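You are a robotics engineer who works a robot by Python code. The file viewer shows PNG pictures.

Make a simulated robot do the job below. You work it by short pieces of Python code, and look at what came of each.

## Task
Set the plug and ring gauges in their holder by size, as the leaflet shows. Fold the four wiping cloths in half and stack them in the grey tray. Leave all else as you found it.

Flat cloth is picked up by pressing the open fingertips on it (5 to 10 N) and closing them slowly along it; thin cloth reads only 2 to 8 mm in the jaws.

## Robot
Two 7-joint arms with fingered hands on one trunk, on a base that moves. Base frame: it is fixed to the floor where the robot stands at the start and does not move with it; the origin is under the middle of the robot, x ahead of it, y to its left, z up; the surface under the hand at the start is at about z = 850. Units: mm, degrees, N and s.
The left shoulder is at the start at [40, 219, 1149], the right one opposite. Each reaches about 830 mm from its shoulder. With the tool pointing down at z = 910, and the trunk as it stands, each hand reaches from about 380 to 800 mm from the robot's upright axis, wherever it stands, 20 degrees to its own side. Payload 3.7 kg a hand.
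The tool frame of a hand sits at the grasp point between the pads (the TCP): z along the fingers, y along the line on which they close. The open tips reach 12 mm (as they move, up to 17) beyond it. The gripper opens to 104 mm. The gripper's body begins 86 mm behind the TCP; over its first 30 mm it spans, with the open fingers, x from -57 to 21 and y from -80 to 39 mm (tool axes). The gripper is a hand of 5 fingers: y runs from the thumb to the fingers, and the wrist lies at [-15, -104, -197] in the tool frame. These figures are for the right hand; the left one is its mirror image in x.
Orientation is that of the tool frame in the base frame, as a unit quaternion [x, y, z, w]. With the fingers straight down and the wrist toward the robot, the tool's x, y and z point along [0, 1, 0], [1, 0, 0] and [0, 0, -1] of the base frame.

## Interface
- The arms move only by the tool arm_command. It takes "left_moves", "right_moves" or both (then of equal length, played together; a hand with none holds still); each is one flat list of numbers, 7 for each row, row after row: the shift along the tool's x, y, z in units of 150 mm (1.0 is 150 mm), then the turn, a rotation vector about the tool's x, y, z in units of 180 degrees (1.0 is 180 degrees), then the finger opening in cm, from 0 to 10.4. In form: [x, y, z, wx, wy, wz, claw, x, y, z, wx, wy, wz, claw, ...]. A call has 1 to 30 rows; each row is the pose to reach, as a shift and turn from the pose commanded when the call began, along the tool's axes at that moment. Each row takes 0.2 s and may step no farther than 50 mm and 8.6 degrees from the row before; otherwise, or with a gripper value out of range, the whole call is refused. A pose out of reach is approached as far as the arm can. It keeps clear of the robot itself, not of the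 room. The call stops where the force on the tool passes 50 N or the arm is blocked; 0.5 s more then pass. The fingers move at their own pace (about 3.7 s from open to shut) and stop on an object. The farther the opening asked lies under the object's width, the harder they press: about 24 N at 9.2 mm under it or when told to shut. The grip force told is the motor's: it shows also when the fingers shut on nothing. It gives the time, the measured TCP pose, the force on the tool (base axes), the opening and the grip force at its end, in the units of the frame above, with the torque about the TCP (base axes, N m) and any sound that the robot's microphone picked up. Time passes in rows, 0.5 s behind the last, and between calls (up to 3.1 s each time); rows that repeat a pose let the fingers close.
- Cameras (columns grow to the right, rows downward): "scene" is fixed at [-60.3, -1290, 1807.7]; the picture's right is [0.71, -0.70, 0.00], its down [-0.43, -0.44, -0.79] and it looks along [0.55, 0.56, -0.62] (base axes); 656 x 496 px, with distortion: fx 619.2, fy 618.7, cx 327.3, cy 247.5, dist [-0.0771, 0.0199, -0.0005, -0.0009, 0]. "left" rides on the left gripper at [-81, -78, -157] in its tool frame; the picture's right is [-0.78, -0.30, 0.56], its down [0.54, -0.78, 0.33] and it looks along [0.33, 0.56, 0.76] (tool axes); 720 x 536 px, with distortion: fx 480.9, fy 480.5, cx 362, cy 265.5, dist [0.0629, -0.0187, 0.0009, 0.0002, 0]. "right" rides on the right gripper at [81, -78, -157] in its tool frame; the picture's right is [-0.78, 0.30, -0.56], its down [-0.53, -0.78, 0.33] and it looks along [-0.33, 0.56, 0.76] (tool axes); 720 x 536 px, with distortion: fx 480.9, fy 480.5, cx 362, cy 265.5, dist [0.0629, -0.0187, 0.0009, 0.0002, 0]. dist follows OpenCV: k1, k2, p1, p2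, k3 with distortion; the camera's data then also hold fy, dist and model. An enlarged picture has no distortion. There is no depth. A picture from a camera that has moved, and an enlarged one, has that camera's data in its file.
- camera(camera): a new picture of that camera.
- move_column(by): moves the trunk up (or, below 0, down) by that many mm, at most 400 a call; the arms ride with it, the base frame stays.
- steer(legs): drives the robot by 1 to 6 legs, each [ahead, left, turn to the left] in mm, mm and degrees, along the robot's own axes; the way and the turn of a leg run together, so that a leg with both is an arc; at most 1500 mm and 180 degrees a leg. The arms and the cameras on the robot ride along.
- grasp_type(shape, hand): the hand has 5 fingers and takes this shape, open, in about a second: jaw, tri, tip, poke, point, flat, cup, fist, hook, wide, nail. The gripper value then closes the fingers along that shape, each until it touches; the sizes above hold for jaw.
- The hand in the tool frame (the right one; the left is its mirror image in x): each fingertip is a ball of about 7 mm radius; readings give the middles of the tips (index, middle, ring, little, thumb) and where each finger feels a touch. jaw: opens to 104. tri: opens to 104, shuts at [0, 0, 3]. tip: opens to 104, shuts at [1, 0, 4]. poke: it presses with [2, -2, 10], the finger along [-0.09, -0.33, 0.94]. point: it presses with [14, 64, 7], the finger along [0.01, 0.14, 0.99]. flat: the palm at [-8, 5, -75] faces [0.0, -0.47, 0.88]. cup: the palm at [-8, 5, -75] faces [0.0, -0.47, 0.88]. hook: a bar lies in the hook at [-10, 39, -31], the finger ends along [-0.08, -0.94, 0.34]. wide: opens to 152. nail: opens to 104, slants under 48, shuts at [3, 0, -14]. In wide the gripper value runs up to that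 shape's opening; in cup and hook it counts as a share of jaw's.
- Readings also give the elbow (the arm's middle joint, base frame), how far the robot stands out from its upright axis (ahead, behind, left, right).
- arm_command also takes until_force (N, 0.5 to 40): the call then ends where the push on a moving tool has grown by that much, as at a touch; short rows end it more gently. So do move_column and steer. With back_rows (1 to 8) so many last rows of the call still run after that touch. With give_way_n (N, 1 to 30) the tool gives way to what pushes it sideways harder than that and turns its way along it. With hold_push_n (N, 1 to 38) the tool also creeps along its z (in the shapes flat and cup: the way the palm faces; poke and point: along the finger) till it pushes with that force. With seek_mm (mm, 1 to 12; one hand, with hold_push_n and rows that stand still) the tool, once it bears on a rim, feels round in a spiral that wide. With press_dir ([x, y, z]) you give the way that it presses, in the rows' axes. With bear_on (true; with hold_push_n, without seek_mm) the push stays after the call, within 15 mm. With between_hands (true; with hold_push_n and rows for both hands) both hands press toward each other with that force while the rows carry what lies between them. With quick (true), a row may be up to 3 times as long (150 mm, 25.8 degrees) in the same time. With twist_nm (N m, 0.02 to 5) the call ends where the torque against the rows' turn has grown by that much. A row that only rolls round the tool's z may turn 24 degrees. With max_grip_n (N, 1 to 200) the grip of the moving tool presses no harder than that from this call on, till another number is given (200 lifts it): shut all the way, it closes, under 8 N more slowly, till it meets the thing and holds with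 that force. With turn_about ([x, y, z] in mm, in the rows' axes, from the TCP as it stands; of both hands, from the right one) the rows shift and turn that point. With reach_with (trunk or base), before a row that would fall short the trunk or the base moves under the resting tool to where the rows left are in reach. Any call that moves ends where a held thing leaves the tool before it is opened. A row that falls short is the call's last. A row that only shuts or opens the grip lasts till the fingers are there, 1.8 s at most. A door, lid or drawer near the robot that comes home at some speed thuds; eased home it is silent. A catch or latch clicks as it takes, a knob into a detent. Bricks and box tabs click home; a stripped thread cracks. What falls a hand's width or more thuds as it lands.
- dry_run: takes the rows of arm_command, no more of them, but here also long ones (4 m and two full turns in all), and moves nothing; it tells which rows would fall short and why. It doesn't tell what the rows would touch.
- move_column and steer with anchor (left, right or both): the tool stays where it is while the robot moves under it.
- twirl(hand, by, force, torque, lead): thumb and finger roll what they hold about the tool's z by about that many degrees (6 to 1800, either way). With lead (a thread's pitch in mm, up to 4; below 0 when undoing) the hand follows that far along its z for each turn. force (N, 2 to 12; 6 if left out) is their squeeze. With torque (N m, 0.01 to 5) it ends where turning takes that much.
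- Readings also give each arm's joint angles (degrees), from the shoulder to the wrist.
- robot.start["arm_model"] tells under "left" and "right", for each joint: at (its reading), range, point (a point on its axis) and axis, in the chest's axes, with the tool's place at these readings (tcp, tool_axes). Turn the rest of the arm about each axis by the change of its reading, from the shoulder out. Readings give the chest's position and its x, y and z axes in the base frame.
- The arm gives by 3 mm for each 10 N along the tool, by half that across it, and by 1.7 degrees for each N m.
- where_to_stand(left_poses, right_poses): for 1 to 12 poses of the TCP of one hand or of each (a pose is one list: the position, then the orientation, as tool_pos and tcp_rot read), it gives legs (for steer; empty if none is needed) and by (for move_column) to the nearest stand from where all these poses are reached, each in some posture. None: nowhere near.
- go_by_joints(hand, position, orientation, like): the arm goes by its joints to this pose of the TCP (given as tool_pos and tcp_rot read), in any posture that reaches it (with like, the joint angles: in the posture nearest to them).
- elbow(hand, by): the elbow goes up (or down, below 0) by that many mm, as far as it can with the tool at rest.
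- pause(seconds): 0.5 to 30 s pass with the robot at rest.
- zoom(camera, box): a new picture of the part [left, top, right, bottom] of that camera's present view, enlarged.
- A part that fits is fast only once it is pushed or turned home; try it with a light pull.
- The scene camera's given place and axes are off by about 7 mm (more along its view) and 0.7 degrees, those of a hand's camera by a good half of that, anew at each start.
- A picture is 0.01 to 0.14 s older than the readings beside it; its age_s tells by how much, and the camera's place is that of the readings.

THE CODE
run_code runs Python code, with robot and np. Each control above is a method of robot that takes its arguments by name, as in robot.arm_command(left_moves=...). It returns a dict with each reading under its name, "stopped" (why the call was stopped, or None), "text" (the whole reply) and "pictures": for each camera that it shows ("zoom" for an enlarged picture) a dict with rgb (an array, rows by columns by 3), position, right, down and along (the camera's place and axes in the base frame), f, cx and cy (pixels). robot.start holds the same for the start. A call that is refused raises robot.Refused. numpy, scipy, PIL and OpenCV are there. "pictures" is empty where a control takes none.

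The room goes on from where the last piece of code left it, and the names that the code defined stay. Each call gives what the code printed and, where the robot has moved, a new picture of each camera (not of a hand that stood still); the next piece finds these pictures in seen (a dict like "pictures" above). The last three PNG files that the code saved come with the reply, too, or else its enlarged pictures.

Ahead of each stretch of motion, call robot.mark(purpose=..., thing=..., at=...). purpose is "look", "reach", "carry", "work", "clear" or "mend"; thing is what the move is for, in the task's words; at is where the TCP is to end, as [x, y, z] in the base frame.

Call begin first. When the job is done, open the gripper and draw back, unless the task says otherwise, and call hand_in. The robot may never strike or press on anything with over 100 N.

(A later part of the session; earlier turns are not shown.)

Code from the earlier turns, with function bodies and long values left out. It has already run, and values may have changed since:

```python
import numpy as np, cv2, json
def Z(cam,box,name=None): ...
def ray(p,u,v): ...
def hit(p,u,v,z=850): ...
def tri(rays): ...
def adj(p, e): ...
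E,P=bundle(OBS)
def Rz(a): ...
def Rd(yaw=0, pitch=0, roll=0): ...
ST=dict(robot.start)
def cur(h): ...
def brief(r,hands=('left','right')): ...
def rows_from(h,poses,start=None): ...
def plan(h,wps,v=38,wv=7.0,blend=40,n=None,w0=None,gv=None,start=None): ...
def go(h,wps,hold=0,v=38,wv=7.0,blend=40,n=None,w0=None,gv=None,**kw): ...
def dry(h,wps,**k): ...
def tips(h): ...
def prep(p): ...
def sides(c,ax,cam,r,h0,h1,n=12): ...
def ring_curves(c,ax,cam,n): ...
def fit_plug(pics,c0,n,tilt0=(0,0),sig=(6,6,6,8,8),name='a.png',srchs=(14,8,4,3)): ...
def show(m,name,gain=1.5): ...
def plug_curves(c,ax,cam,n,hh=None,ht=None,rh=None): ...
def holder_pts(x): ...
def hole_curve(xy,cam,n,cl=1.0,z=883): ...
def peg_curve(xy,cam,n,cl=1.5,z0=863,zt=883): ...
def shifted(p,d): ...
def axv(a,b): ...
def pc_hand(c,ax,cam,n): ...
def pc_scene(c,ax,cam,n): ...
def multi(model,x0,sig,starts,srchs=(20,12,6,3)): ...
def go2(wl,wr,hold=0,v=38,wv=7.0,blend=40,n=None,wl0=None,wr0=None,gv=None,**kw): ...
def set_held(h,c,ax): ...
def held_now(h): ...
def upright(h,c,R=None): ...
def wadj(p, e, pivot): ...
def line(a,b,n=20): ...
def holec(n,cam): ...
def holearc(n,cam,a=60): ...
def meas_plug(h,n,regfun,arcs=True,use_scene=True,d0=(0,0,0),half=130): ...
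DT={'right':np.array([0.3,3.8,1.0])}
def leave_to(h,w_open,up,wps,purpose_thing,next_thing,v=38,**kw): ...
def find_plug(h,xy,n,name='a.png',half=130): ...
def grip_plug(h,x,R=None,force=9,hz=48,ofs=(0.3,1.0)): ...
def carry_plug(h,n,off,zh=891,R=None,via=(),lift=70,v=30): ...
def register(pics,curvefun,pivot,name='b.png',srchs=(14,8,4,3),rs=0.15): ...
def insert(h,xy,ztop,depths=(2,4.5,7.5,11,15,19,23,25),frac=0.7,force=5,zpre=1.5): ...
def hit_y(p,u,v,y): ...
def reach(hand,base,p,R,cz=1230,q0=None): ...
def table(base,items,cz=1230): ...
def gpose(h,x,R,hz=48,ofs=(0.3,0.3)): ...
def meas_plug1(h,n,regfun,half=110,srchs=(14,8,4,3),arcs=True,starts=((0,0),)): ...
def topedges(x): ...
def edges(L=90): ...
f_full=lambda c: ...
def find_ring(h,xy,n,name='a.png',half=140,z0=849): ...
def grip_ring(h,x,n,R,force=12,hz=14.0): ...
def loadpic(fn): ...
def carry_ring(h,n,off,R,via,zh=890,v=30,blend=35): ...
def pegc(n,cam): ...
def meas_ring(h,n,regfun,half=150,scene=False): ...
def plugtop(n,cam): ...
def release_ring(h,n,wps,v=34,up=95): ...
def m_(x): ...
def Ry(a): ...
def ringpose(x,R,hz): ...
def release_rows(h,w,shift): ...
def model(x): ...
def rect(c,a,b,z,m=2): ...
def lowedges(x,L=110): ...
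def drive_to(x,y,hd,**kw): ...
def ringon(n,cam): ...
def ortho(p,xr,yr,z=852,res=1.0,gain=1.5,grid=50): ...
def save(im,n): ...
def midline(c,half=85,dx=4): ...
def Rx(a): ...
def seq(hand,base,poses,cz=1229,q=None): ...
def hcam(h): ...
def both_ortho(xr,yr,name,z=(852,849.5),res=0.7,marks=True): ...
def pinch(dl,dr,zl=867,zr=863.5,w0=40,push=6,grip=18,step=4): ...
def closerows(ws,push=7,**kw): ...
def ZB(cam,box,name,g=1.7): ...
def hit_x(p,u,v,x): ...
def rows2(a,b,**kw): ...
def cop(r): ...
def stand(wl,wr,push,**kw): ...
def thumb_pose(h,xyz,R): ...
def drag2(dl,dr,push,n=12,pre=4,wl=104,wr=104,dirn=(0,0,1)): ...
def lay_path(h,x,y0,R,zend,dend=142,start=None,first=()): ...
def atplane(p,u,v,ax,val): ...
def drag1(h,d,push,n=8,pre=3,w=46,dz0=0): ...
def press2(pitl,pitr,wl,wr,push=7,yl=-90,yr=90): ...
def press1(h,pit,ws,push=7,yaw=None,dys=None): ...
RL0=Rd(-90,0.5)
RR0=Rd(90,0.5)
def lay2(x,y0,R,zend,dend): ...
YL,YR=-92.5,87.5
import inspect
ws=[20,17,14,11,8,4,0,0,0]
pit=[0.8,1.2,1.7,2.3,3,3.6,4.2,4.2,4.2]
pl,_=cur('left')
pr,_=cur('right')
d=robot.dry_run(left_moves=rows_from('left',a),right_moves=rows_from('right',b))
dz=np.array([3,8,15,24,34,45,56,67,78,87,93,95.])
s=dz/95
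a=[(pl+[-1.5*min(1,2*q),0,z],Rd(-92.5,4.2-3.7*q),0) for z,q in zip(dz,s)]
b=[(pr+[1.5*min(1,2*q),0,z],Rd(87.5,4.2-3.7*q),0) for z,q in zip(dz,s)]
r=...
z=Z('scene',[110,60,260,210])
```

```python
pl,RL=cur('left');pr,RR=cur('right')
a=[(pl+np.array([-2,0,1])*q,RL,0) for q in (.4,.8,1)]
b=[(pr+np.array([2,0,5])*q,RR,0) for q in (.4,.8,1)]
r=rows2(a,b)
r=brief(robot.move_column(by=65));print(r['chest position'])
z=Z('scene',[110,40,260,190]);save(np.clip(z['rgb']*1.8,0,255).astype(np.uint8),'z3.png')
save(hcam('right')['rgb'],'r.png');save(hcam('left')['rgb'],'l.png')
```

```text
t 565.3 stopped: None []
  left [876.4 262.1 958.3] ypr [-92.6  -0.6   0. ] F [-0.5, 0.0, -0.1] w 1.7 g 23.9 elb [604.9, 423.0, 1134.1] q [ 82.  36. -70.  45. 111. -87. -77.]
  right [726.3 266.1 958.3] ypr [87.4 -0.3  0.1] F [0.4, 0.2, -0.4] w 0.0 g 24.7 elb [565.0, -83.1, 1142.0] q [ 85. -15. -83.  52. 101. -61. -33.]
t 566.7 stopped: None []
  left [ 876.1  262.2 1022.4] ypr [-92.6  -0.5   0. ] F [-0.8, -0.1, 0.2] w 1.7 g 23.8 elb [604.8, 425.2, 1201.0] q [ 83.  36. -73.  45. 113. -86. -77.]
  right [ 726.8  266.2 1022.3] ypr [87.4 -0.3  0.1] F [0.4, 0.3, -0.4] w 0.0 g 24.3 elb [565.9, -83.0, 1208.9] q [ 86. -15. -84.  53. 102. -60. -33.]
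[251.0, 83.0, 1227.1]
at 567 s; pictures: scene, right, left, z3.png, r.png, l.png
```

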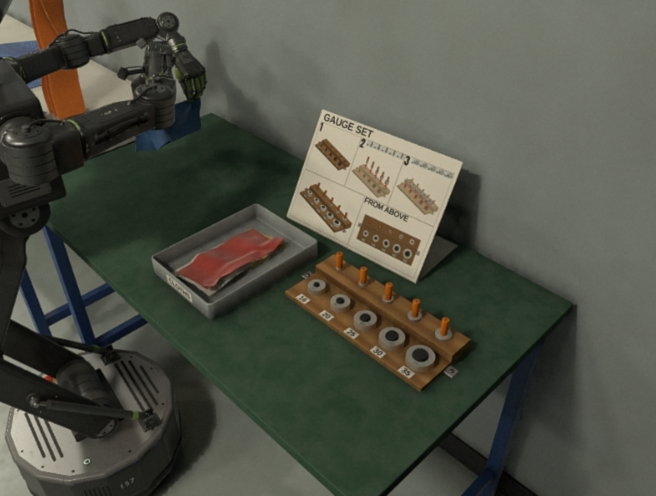

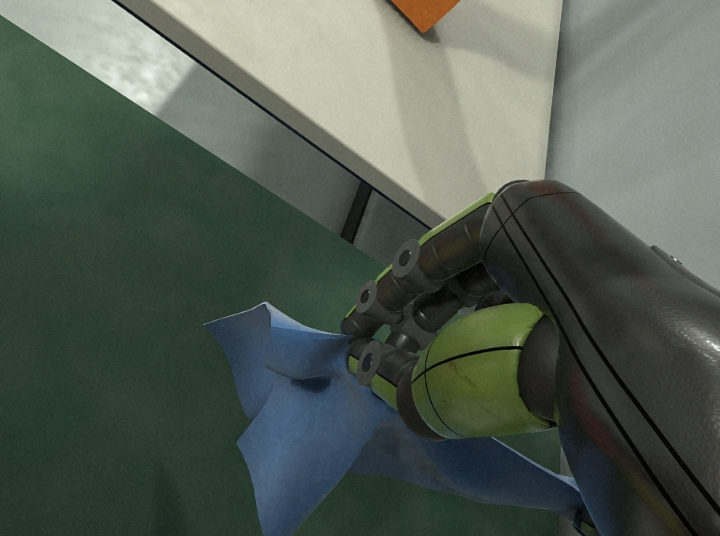

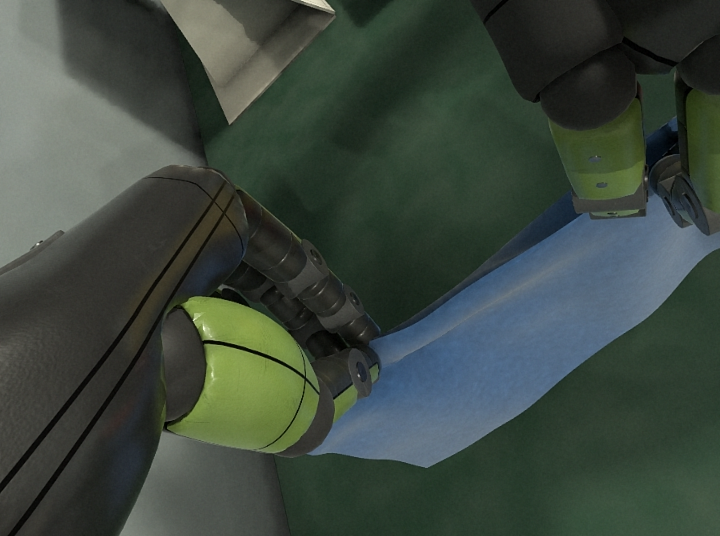

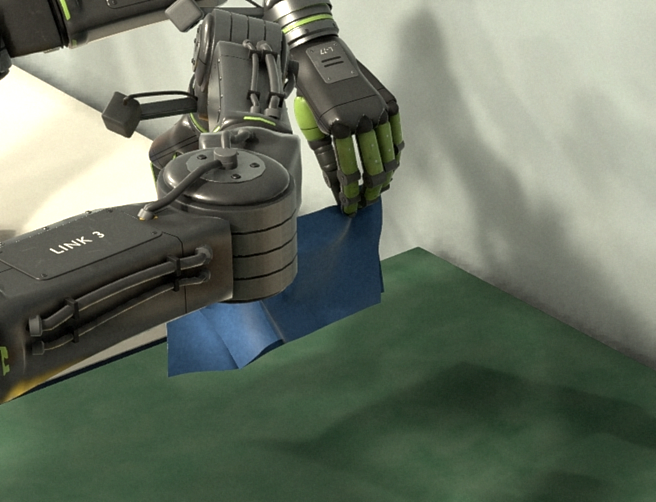

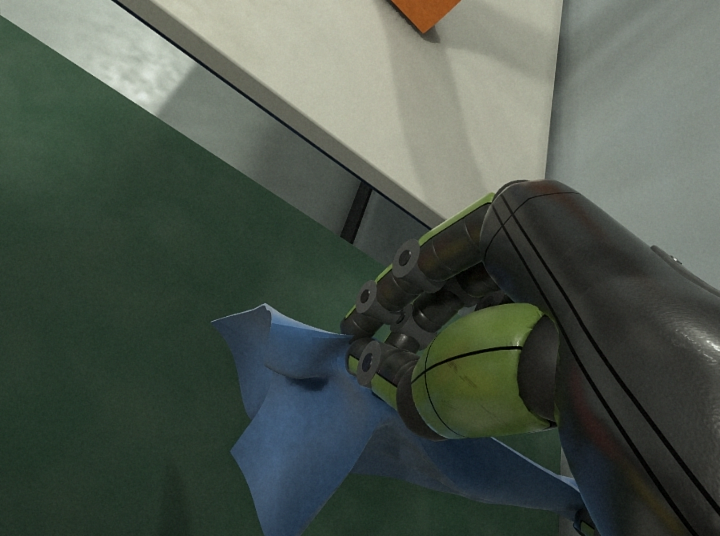

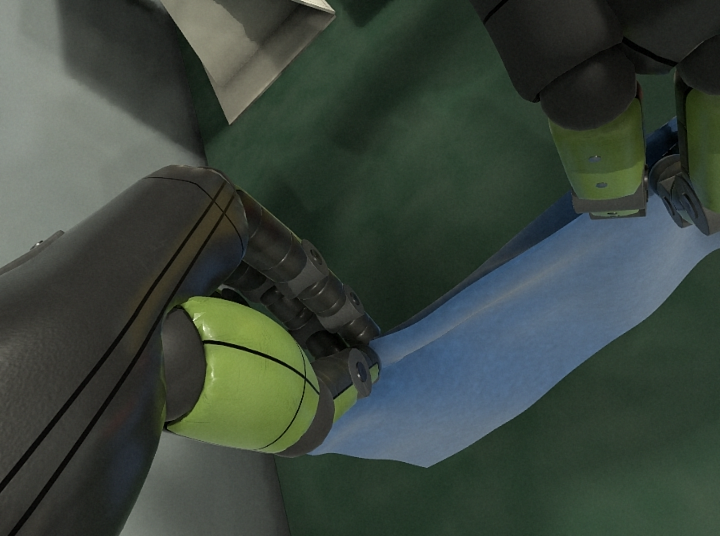

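```python
zr=ZB('right',[170,260,540,536],'z2.png',1.9)
zs=Z('scene',[125,75,215,160]);save(np.clip(zs['rgb']*2.2,0,255).astype(np.uint8),'z3.png')
print(tips('right').round(1),tips('left').round(1),zr['position'])
```

```text
[[ 717.9  275.9 1017. ]
 [ 737.6  269.6 1019.3]
 [ 753.4  265.6 1022.1]
 [ 769.3  266.8 1034.2]
 [ 724.2  263.5 1021.1]] [[ 873.5  253.2 1018.9]
 [ 887.4  258.2 1021.1]
 [ 903.6  260.8 1021.3]
 [ 918.4  257.3 1034.2]
 [ 877.6  266.2 1022.2]] [ 636.7  192.7 1179.5]
at 568 s; pictures: z2.png, z3.png
```

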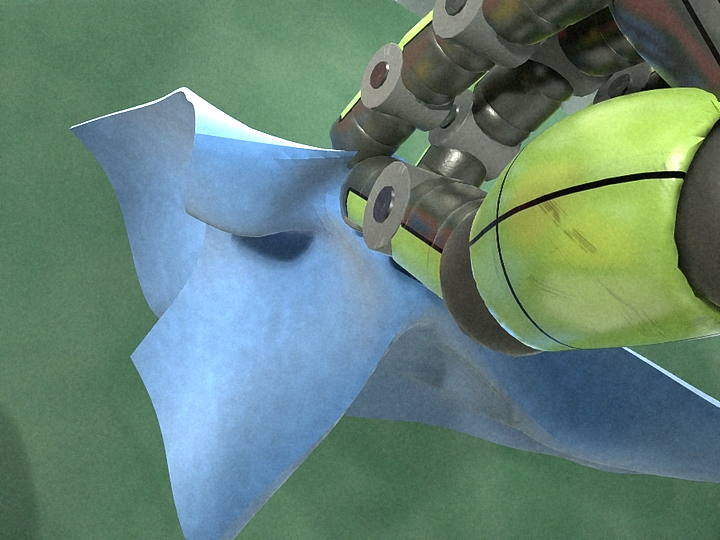

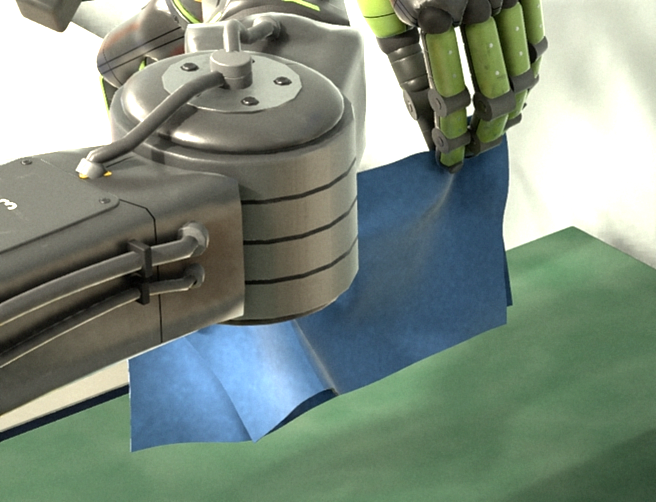

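```python
zz=adj(zs,E['s'])
print('-y near corner',tri([ray(zz,131,450),ray(zr,132,357)]))
full=hcam('right')
print('cone tip',tri([ray(zz,255,440),ray(full,275,552)]))
for z in (895,905,915,925): print(z,'+y corner',hit(zr,73,127,z).round(0),'far -y corner',hit(zz,506,324,z).round(0),'far +y',hit(zz,512,305,z).round(0))
L=hcam('left');print('far +y',tri([ray(zz,512,305),ray(L,427,467)]))
for z in (1000,1010,1020): print(z,'apex end',hit(zr,185,90,z).round(0),'hump',hit(zr,187,210,z).round(0))
save(full['rgb'],'r.png')
```

```text
-y near corner (array([689.9, 245.3, 931.1]), [26.7, 26.7])
cone tip (array([729.6, 204.7, 937.9]), [20.5, 20.5])
895 +y corner [683. 299. 895.] far -y corner [914. 283. 895.] far +y [930. 300. 895.]
905 +y corner [681. 296. 905.] far -y corner [903. 266. 905.] far +y [919. 283. 905.]
915 +y corner [680. 292. 915.] far -y corner [893. 249. 915.] far +y [908. 265. 915.]
925 +y corner [678. 288. 925.] far -y corner [882. 232. 925.] far +y [898. 248. 925.]
far +y (array([918.2, 282.9, 904.7]), [1.0, 1.0])
1000 apex end [ 683.  278. 1000.] hump [ 694.  255. 1000.]
1010 apex end [ 681.  274. 1010.] hump [ 690.  252. 1010.]
1020 apex end [ 678.  269. 1020.] hump [ 687.  248. 1020.]
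at 568 s; pictures: r.png
```

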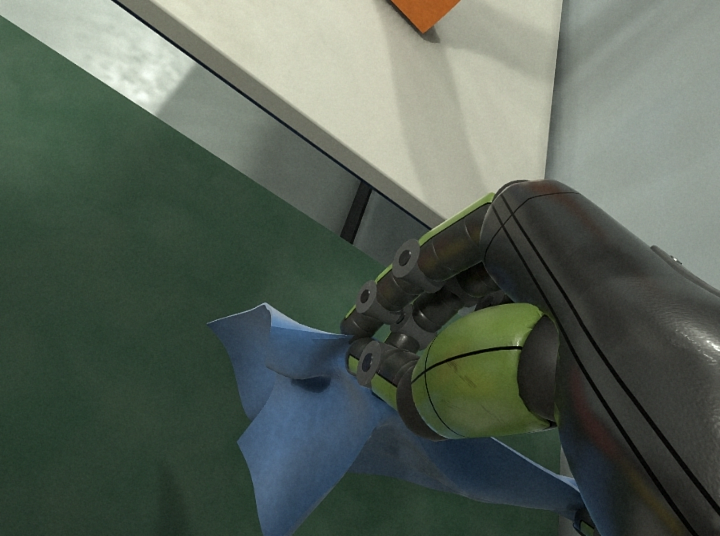

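```python
print('A',tri([ray(zz,131,450),ray(zr,73,127)]))
print('B',tri([ray(zz,255,440),ray(zr,132,357)]))
print('C',tri([ray(zz,131,450),ray(zr,157,317)]))
print('D',tri([ray(zz,215,440),ray(zr,157,317)]))
print('E',tri([ray(zz,325,390),ray(full,272,545)]))
zs=Z('scene',[135,110,185,160]);save(np.clip(zs['rgb']*2.2,0,255).astype(np.uint8),'z3.png')
zr2=ZB('right',[190,280,400,470],'z2.png',1.9)
```

```text
A (array([683.6, 296.6, 900.2]), [1.8, 1.8])
B (array([725.8, 241.7, 910.2]), [2.3, 2.3])
C (array([695.4, 258.2, 923.4]), [26.1, 26.1])
D (array([719.9, 256.4, 910.6]), [5.9, 5.9])
E (array([748.9, 201.9, 944.7]), [2.7, 2.7])
at 568 s; pictures: z3.png, z2.png
```

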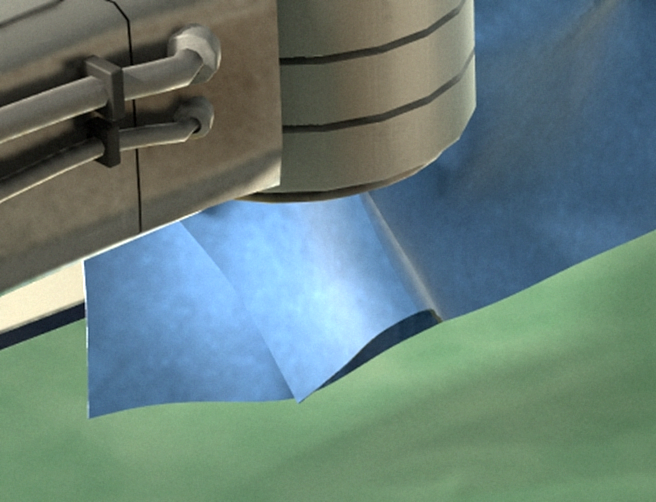

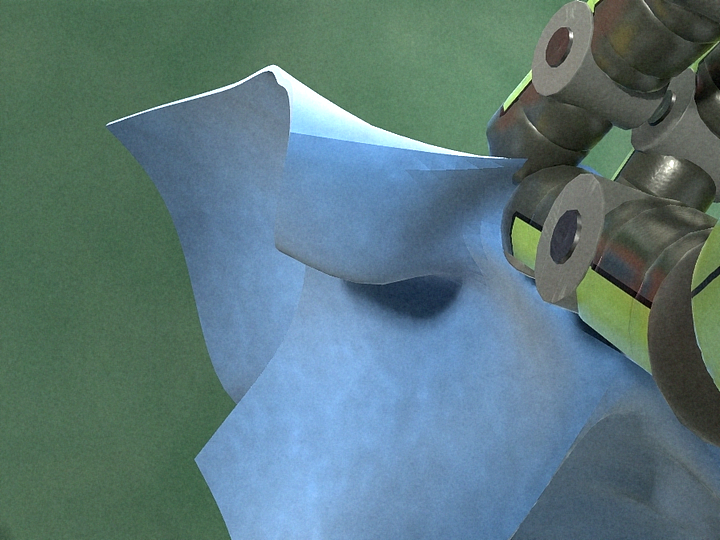

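```python
zt=Z('scene',[140,190,330,330]);save(np.clip(zt['rgb']*1.7,0,255).astype(np.uint8),'z.png')
zt=adj(zt,E['s'])
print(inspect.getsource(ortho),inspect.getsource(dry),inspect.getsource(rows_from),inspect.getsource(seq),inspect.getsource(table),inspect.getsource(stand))
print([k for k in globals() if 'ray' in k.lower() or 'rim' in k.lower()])
```

```text
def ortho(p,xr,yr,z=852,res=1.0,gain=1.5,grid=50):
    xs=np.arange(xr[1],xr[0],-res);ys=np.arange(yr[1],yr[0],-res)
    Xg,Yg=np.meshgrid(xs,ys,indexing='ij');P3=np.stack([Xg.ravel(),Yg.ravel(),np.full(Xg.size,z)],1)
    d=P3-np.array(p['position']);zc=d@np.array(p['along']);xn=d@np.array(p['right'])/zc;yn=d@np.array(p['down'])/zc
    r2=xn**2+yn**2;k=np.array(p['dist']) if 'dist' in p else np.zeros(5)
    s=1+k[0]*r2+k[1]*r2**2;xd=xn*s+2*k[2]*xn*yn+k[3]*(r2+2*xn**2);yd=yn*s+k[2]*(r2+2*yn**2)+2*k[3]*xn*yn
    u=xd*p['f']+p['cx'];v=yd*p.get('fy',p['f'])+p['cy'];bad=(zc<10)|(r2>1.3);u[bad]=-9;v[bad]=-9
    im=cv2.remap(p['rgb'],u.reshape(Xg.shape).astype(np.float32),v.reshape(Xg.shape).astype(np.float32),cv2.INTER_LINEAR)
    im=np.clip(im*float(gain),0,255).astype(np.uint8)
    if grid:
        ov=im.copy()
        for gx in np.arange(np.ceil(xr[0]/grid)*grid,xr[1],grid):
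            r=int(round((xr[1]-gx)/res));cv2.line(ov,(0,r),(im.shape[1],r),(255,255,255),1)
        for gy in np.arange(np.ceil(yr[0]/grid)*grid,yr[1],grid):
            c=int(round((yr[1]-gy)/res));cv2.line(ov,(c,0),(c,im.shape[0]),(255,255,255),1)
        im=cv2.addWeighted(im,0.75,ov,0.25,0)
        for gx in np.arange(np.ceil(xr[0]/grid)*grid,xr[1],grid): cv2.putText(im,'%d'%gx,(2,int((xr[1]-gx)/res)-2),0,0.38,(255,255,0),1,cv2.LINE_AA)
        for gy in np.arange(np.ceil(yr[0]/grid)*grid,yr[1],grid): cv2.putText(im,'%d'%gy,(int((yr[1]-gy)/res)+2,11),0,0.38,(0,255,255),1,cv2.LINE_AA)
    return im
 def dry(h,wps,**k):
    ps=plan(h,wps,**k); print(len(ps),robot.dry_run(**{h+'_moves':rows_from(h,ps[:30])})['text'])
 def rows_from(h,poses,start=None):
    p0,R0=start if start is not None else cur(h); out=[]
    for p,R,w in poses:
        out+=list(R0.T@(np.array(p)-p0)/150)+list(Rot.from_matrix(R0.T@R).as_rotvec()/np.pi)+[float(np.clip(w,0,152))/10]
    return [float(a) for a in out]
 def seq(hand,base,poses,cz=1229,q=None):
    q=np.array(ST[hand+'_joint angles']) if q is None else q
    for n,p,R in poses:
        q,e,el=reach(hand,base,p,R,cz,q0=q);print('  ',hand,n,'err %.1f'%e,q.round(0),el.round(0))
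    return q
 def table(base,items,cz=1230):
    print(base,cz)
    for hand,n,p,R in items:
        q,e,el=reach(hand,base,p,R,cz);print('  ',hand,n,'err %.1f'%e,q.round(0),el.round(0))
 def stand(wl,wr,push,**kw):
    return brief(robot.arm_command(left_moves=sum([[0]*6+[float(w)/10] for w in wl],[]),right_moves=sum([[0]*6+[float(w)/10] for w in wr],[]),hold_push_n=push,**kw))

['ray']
at 568 s; pictures: z.png
```

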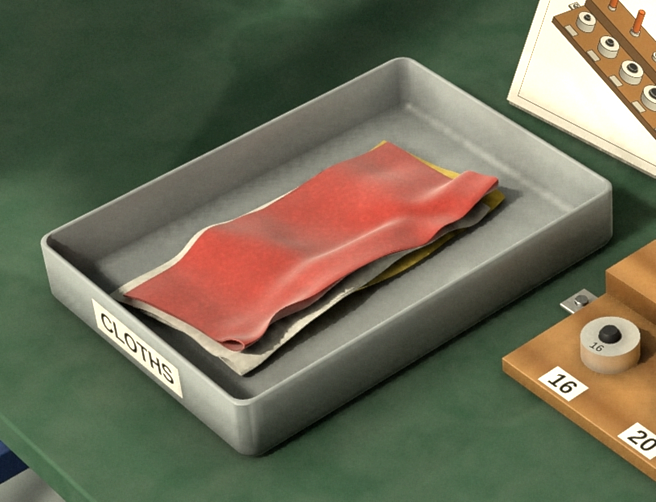

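```python
b=hit(zt,252,457,850);print('near right bottom',b)
o,d=ray(zt,247,402)
t=((b[:2]-o[:2])@d[:2])/(d[:2]@d[:2]);print('top',o+t*d)
for n,px in dict(NR=(245,406),NL=(39,240),FL=(402,55),FR=(616,187)).items(): print(n,hit(zt,*px,900).round(0),hit(zt,*px,905).round(0))
for n,px,z in [('red NL',(124,295),866),('red NR',(245,345),876),('red FR',(497,181),880),('red FL',(385,143),864),('white NR',(246,374),858),('white NL',(108,296),860),('yel FR',(506,196),858)]: print(n,hit(zt,*px,z).round(0))
print('holder corner',hit(zt,503,358,868).round(0))
```

```text
near right bottom [ 441.8 -417.7  850. ]
top [ 444.  -418.9  897.6]
NR [ 440. -423.  900.] [ 437. -428.  905.]
NL [ 439. -186.  900.] [ 436. -193.  905.]
FL [ 762. -186.  900.] [ 758. -192.  905.]
FR [ 762. -425.  900.] [ 757. -430.  905.]
red NL [ 466. -240.  866.]
red NR [ 488. -352.  876.]
red FR [ 724. -339.  880.]
red FL [ 709. -226.  864.]
white NR [ 482. -358.  858.]
white NL [ 461. -226.  860.]
yel FR [ 735. -335.  858.]
holder corner [ 607. -476.  868.]
at 568 s; pictures: none, as the robot has not moved
```

```python
bx,by,bh=ST['robot x, y, heading'];print(bx,by,bh)
def W(loc,z): return np.r_[Rz(bh)[:2,:2]@np.array(loc)+[bx,by],z]
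wl=[(W((560,170),1050),Rd(-90+bh+3,0.5),0),(W((495,-40),1056),Rd(-90+bh,0.5),0),(W((495,-174),1056),Rd(-90+bh,0.5),0)]
wr=[(W((410,155),1050),Rd(90+bh+3,0.5),0),(W((345,-52),1056),Rd(90+bh,0.5),0),(W((345,-186),1056),Rd(90+bh,0.5),0)]
a=plan('left',wl,24,7,60,24);b=plan('right',wr,24,7,60,24)
print([round(np.linalg.norm(p[0]-q[0]),1) for p,q in zip(a,b)])
print(a[-1][0],b[-1][0])
print(robot.dry_run(left_moves=rows_from('left',a),right_moves=rows_from('right',b))['text'][:700])
B=(180,-285,0)
for h,x,y0,R in (('left',675,-417,RL0),('right',525,-429,RR0)):
    seq(h,B,[(str(d),np.array([x,y0+d,z]),R) for d,z in [(250,1056),(100,1056),(-42,1056),(-42,998),(0,983),(50,969),(95,950),(159,923),(173,892),(195,892),(195,980)]],cz=1227)
```

```text
245.6 82.8 -8.1
[np.float64(149.5), np.float64(149.7), np.float64(150.0), np.float64(150.3), np.float64(150.5), np.float64(150.7), np.float64(150.8), np.float64(150.9), np.float64(150.9), np.float64(150.9), np.float64(150.9), np.float64(150.9), np.float64(150.9), np.float64(150.9), np.float64(150.8), np.float64(150.7), np.float64(150.7), np.float64(150.6), np.float64(150.6), np.float64(150.5), np.float64(150.5), np.float64(150.5), np.float64(150.5), np.float64(150.5)]
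[ 711.1 -159.2 1056. ] [ 561. -150. 1056.]
every row is in reach
left fingertips at the last pose, as now bent (base frame): [[709.0, -169.0, 1052.0], [724.0, -166.0, 1054.0], [740.0, -165.0, 1055.0], [755.0, -169.0, 1068.0], [714.0, -156.0, 1056.0]]
right fingertips at the last pose, as now bent (base frame): [[552.0, -140.0, 1053.0], [571.0, -147.0, 1055.0], [586.0, -153.0, 1058.0], [601.0, -153.0, 1070.0], [557.0, -151.0, 1057.0]]
   left 250 err 0.0 [ 82.  41. -74.  88. 110. -74. -46.] [ 473.  130. 1199.]
   left 100 err 0.0 [ 85.  20. -78.  81. 103. -67. -33.] [ 526.   28. 1206.]
   left -42 err 0.0 [ 87.  -4. -80.  59. 101. -64. -31.] [ 537. -105. 1217.]
   left -42 err 0.0 [ 82.  -4. -83.  59.  99. -60. -33.] [ 535. -104. 1186.]
   left 0 err 0.0 [ 80.   4. -83.  67.  98. -59. -33.] [ 536.  -61. 1175.]
   left 50 err 0.0 [ 78.  12. -83.  74.  98. -59. -35.] [ 530.  -15. 1166.]
   left 95 err 0.0 [ 76.  19. -83.  78.  99. -58. -38.] [ 519.   23. 1155.]
   left 159 err 0.0 [ 72.  28. -83.  82. 100. -58. -45.] [ 498.   69. 1142.]
   left 173 err 0.0 [ 69.  29. -83.  80. 100. -56. -49.] [ 491.   74. 1127.]
   left 195 err 0.0 [ 69.  32. -82.  81. 102. -57. -52.] [ 483.   89. 1128.]
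   left 195 err 0.0 [ 77.  34. -80.  86. 105. -64. -45.] [ 490.   99. 1169.]
   right 250 err 0.0 [ 88.  17. -84. 110.  89. -58.   3.] [ 531. -577. 1222.]
   right 100 err 0.0 [ 85.  46. -79. 123. 100. -61. -14.] [ 458. -714. 1212.]
   right -42 err 0.0 [ 81.  71. -75. 123. 115. -68. -41.] [ 346. -794. 1216.]
   right -42 err 0.0 [ 75.  71. -80. 123. 109. -61. -45.] [ 343. -794. 1200.]
   right 0 err 0.0 [ 74.  64. -82. 124. 103. -57. -37.] [ 375. -778. 1189.]
   right 50 err 0.0 [ 74.  55. -84. 124.  94. -55. -27.] [ 413. -750. 1175.]
   right 95 err 0.0 [ 72.  46. -86. 121.  86. -53. -19.] [ 445. -718. 1159.]
   right 159 err 0.0 [ 70.  34. -88. 116.  77. -51. -11.] [ 479. -663. 1134.]
   right 173 err 0.0 [ 66.  31. -90. 112.  73. -49. -11.] [ 481. -648. 1116.]
   right 195 err 0.0 [ 66.  27. -90. 110.  72. -50.  -8.] [ 490. -628. 1112.]
   right 195 err 0.0 [ 75.  28. -84. 115.  80. -57.  -4.] [ 504. -631. 1158.]
at 568 s; pictures: scene
```

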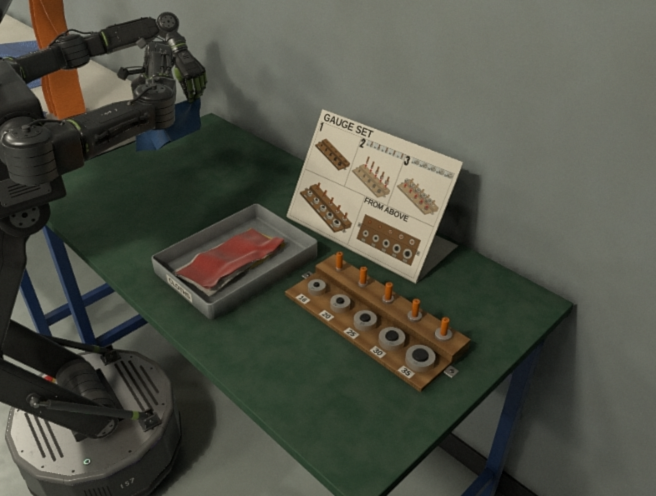

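```python
robot.mark(purpose='carry',thing='blue wiping cloth',at=[675,-244,892])
wr=[(W((411.5,155),1050),Rd(90+bh+3,0.5),0),(W((346.5,-52),1056),Rd(90+bh,0.5),0),(W((346.5,-186),1056),Rd(90+bh,0.5),0)]
a=plan('left',wl,24,7,60,24);b=plan('right',wr,24,7,60,24)
r=rows2(a,b)
z=Z('scene',[100,60,330,290]);save(np.clip(z['rgb']*1.7,0,255).astype(np.uint8),'z3.png')
```

```text
t 573.8 stopped: None []
  left [ 712.3 -160.6 1055.3] ypr [-97.7  -0.4   0.3] F [-0.8, 0.0, -0.1] w 1.7 g 23.7 elb [626.2, 215.1, 1223.8] q [ 89.  -2. -82.  61. 102. -63. -30.]
  right [ 560.8 -150.1 1057.7] ypr [81.7 -0.3  0.4] F [0.9, 0.2, 0.1] w 0.0 g 23.7 elb [340.8, -446.9, 1218.2] q [ 83.  69. -76. 123. 115. -68. -39.]
at 574 s; pictures: scene, right, left, z3.png
```

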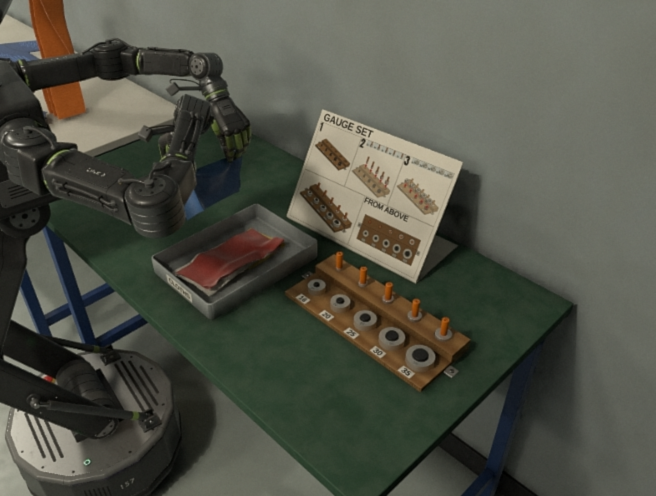

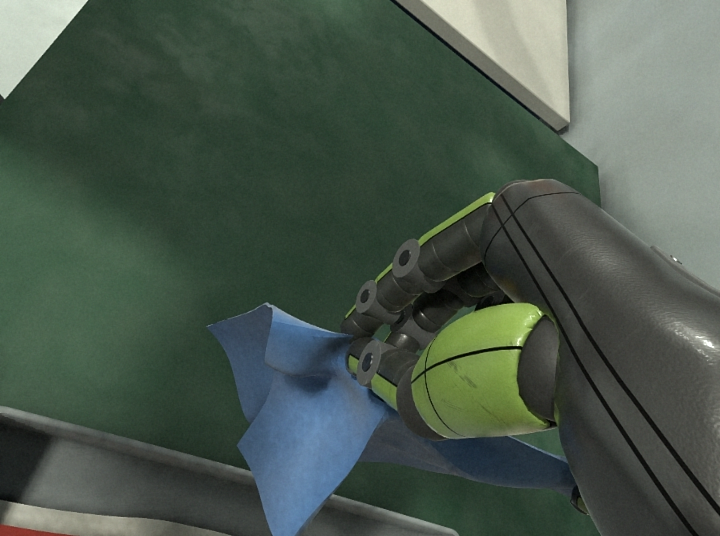

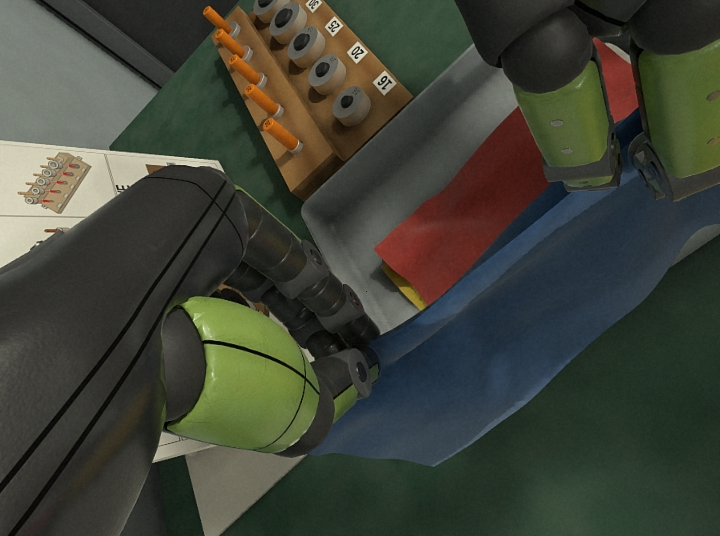

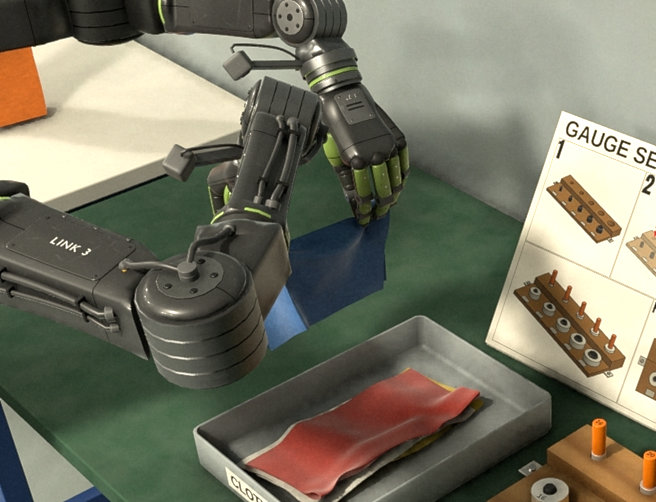

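```python
r=drive_to(180,-285,0)
z=Z('scene',[140,100,400,360]);save(np.clip(z['rgb']*1.7,0,255).astype(np.uint8),'z3.png')
```

```text
t 577.8 stopped: None []
  left [ 670.  -467.7 1055.9] ypr [-90.3  -0.5   0.2] F [-1.0, -0.4, -0.4] w 1.7 g 23.9 elb [535.9, -106.1, 1223.8] q [ 89.  -2. -82.  61. 102. -63. -30.]
  right [ 518.4 -477.2 1057. ] ypr [89.3 -0.6  0.2] F [1.2, 0.3, 0.1] w 0.0 g 24.4 elb [337.9, -800.1, 1216.8] q [ 83.  69. -76. 123. 115. -67. -40.]
base [177.2, -285.9, -1.0] [180.0, -291.1, 1227.7]
at 578 s; pictures: scene, right, left, z3.png
```

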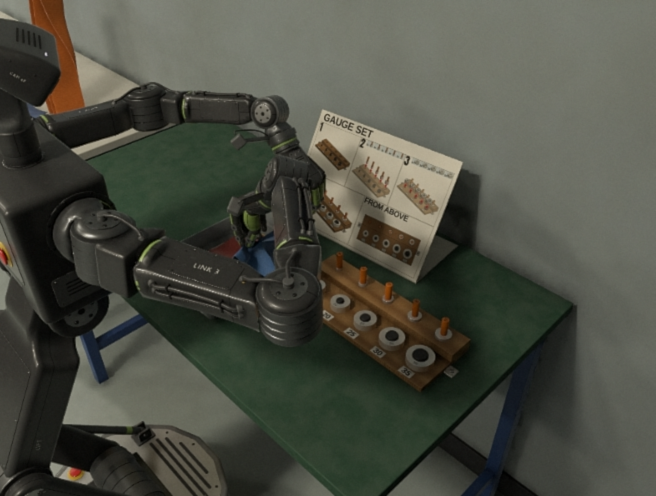

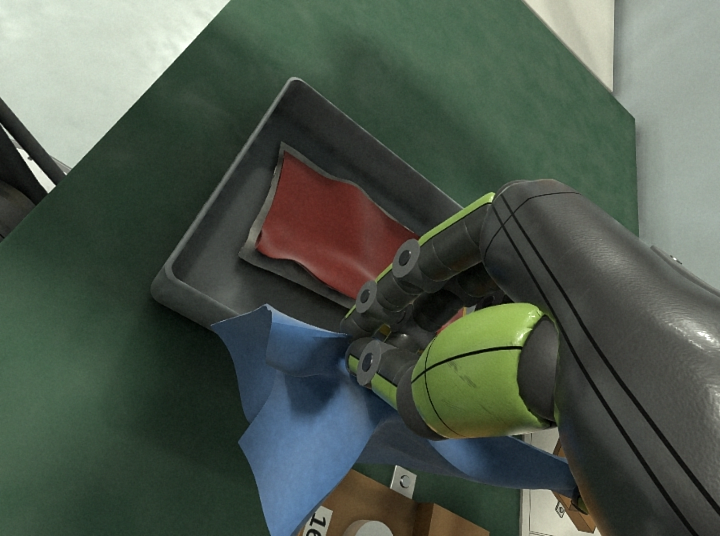

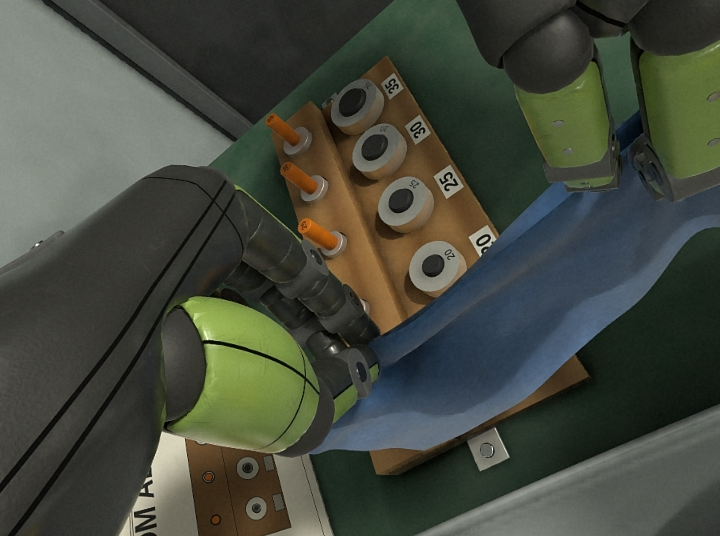

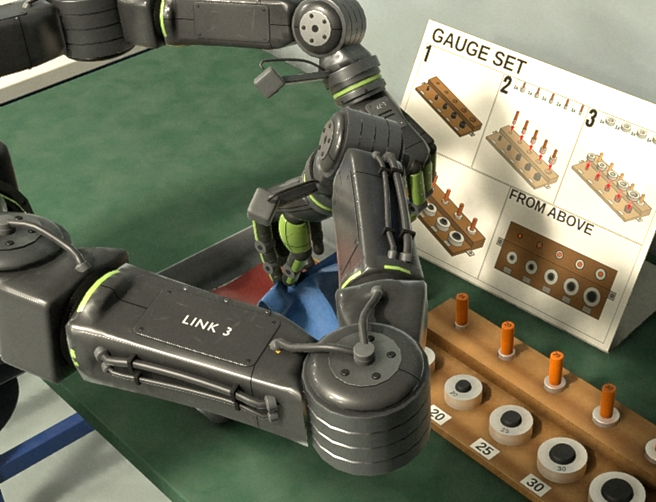

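```python
Rc=hcam('right');Lc=hcam('left')
for n,px in dict(NL=(293,77),NR=(161,270),right_rim=(235,315),left_rim=(450,208)).items(): print('R',n,hit(Rc,*px,899).round(0))
for n,px,z in [('white NL',(281,142),858),('red NL',(286,152),864),('red NR',(256,248),874),('white NR',(239,254),858),('red hem',(350,183),872)]: print('R',n,hit(Rc,*px,z).round(0))
for px in [(500,508),(700,417)]: print('L rim',hit(Lc,*px,899).round(0))
print('plug20 top',hit(Lc,306,226,929).round(0),'holder corner',hit(Lc,378,476,880).round(0))
for h in('left','right'):
    p,R=cur(h);print(h,p,p+R@DT[h])
```

```text
R NL [ 438. -187.  899.]
R NR [ 435. -416.  899.]
R right_rim [ 491. -418.  899.]
R left_rim [ 640. -195.  899.]
R white NL [ 461. -223.  858.]
R red NL [ 469. -235.  864.]
R red NR [ 486. -348.  874.]
R white NR [ 478. -352.  858.]
R red hem [ 537. -226.  872.]
L rim [ 694. -415.  899.]
L rim [ 577. -418.  899.]
plug20 top [ 742. -665.  929.] holder corner [ 777. -466.  880.]
left [ 670.  -467.7 1055.9] [ 667.3 -467.7 1054.7]
right [ 518.4 -477.2 1057. ] [ 518.1 -473.4 1056. ]
at 579 s; pictures: none, as the robot has not moved
```

```python
pts=[(-42,1003),(0,983),(50,968),(95,948),(158,920),(173,886)]
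wl=[([674,-416+d,z],RL0,0) for d,z in pts];wr=[([524.5,-423+d,z],RR0,0) for d,z in pts]
N=max(len(plan('left',wl,15,7,25)),len(plan('right',wr,15,7,25)));print(N)
a=plan('left',wl,15,7,25,N);b=plan('right',wr,15,7,25,N)
d=robot.dry_run(left_moves=rows_from('left',a),right_moves=rows_from('right',b));print(d['text'][:200])
if d['text'].startswith('every row'):
    robot.mark(purpose='carry',thing='blue wiping cloth',at=[674,-243,886])
    r=rows2(a,b)
    both_ortho((420,790),(-450,-150),'o.png',z=(872,870))
```

```text
23
every row is in reach
left fingertips at the last pose, as now bent (base frame): [[672.0, -252.0, 882.0], [686.0, -247.0, 884.0], [702.0, -244.0, 885.0], [717.0, -246.0, 898.0], [675.0, -239.0, 886.0
t 585.2 stopped: None []
  left [ 674.1 -242.7  886. ] ypr [-89.9  -0.5  -0. ] F [-0.3, -0.3, 0.3] w 1.7 g 23.8 elb [488.1, 73.9, 1133.9] q [ 70.  31. -86.  80. 103. -54. -51.]
  right [ 525.2 -249.5  886.3] ypr [89.7 -0.6  0.1] F [0.3, 0.2, 0.3] w 0.0 g 23.9 elb [479.0, -641.8, 1118.0] q [ 68.  28. -92. 110.  73. -48. -10.]
left tcp in its camera world [ 671.4 -242.7  884.8]
right tcp in its camera world [ 524.9 -245.7  885.3]
at 585 s; pictures: scene, right, left, o.png
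```

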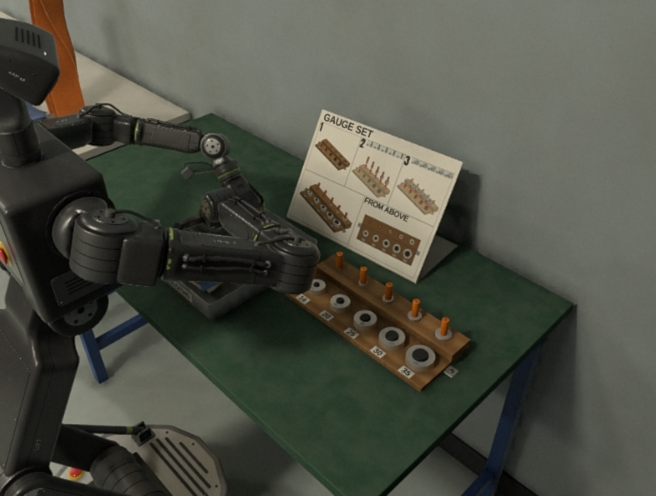

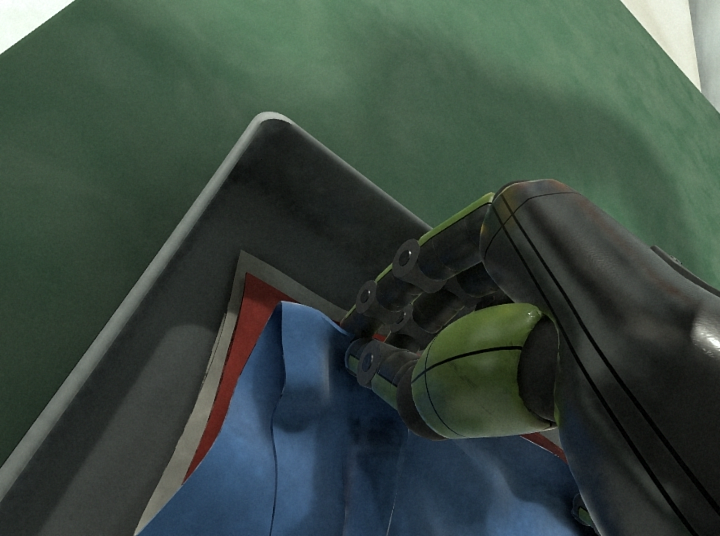

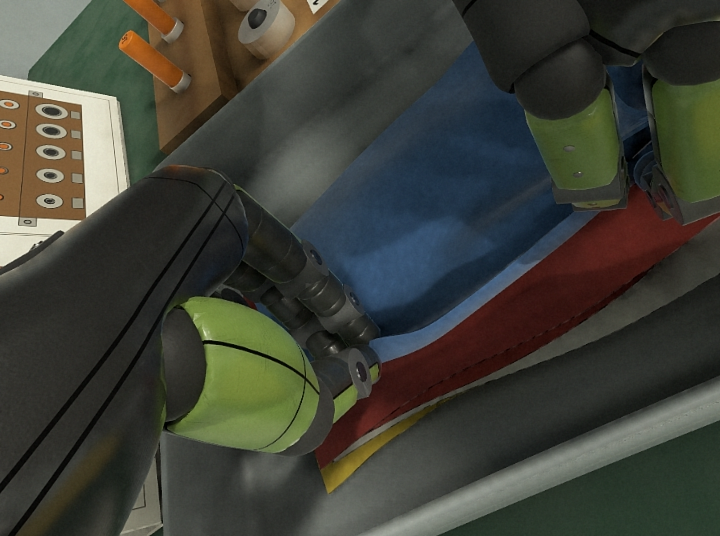

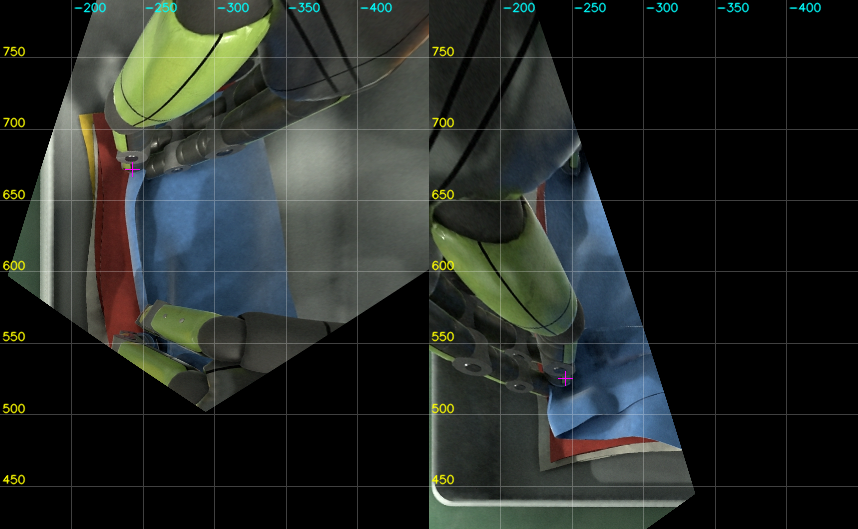

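```python
robot.mark(purpose='clear',thing='blue wiping cloth',at=[535,-320,925])
p,_=cur('right')
prof=[(0,0,0,12),(0,2,0,22),(0,6,0,30),(0,9,1,32),(0,10,4,32),(0,10,12,32),(1,7,26,32),(3,-4,39,30),(6,-25,44,26),(8,-48,43,22),(10,-65,40,20),(10,-71,39,20),(10,-71,39,20)]
b=[(p+np.array([dx,dy,dz]),RR0,w) for dx,dy,dz,w in prof]
r=brief(robot.arm_command(right_moves=rows_from('right',b)))
both_ortho((420,790),(-450,-150),'o.png',z=(872,872))
```

```text
t 588.1 stopped: None []
  left [ 674. -243.  886.] ypr [-89.9  -0.5  -0. ] F [-0.1, -0.1, 0.3] w 1.7 g 24.0 elb [487.9, 74.0, 1135.2] q [ 70.  31. -86.  80. 103. -54. -51.]
  right [ 535.3 -320.7  926. ] ypr [90.2 -0.3 -0.2] F [0.2, 0.2, 0.1] w 20.2 g 0.1 elb [452.0, -702.9, 1149.0] q [ 72.  40. -89. 116.  85. -50. -20.]
left tcp in its camera world [ 671.3 -243.   884.8]
right tcp in its camera world [ 535.  -316.9  925. ]
at 588 s; pictures: scene, right, o.png
```

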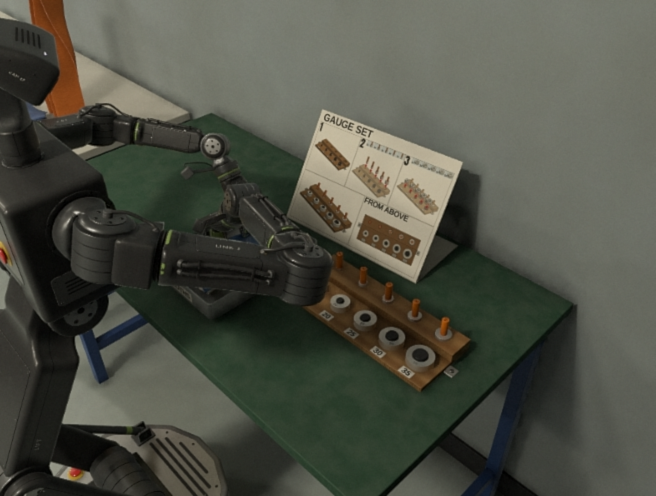

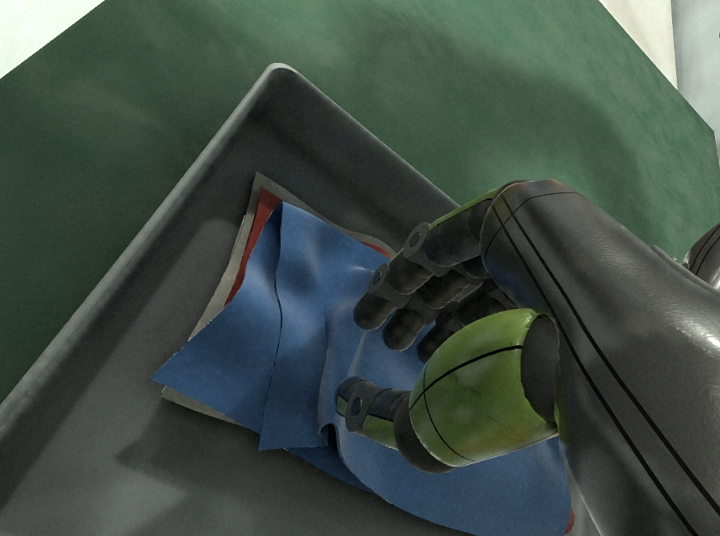

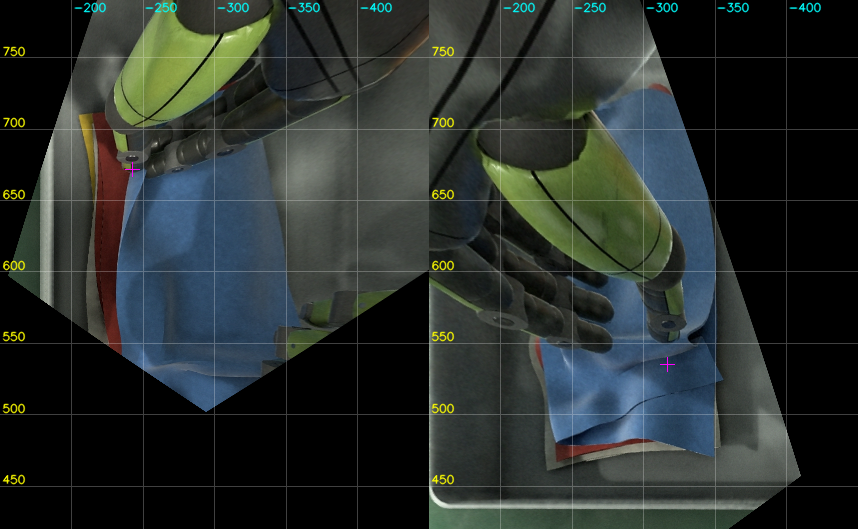

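```python
z0=ZB('right',[130,300,400,500],'z0.png',2.2)
robot.mark(purpose='reach',thing='blue wiping cloth',at=[528,-342,905])
r=brief(robot.grasp_type(shape='poke',hand='right'),('right',));print(ST['right_fingertips'])
wp=r['right_width'];print(wp)
r=go('right',[([529,-341,907],RR0,wp)],v=10)
z1=ZB('right',[130,260,400,460],'z1.png',2.2);print(ST['right_fingertips'],tips('right').round(1))
```

```text
t 589.7 stopped: None []
  right [ 535.5 -320.7  926.1] ypr [90.2 -0.3 -0.2] F [-0.1, 0.2, 0.3] w 0.0 g 0.0 elb [452.0, -702.2, 1149.0] q [ 72.  40. -89. 116.  85. -50. -20.]
[[2.1, 4.3, 4.0], [-8.8, -3.4, -45.3], [-25.1, -6.8, -51.7], [-39.2, -7.5, -57.7], [10.7, -1.3, -36.9]]
0.0
t 591.0 stopped: None []
  right [ 529.2 -341.7  906.3] ypr [90.3 -0.7  0.2] F [0.1, 0.3, 0.2] w 0.0 g 0.1 elb [435.0, -718.9, 1142.1] q [ 69.  44. -90. 116.  85. -49. -24.]
[[2.1, 0.4, 2.8], [-9.0, -4.2, -46.6], [-24.9, -6.7, -55.3], [-37.3, -7.7, -61.3], [6.5, -3.3, -41.9]] [[ 527.1 -341.3  903.5]
 [ 538.4 -346.4  952.8]
 [ 554.4 -348.9  961.4]
 [ 566.8 -349.9  967.4]
 [ 522.9 -345.5  948.2]]
at 591 s; pictures: scene, right, z0.png, z1.png
```

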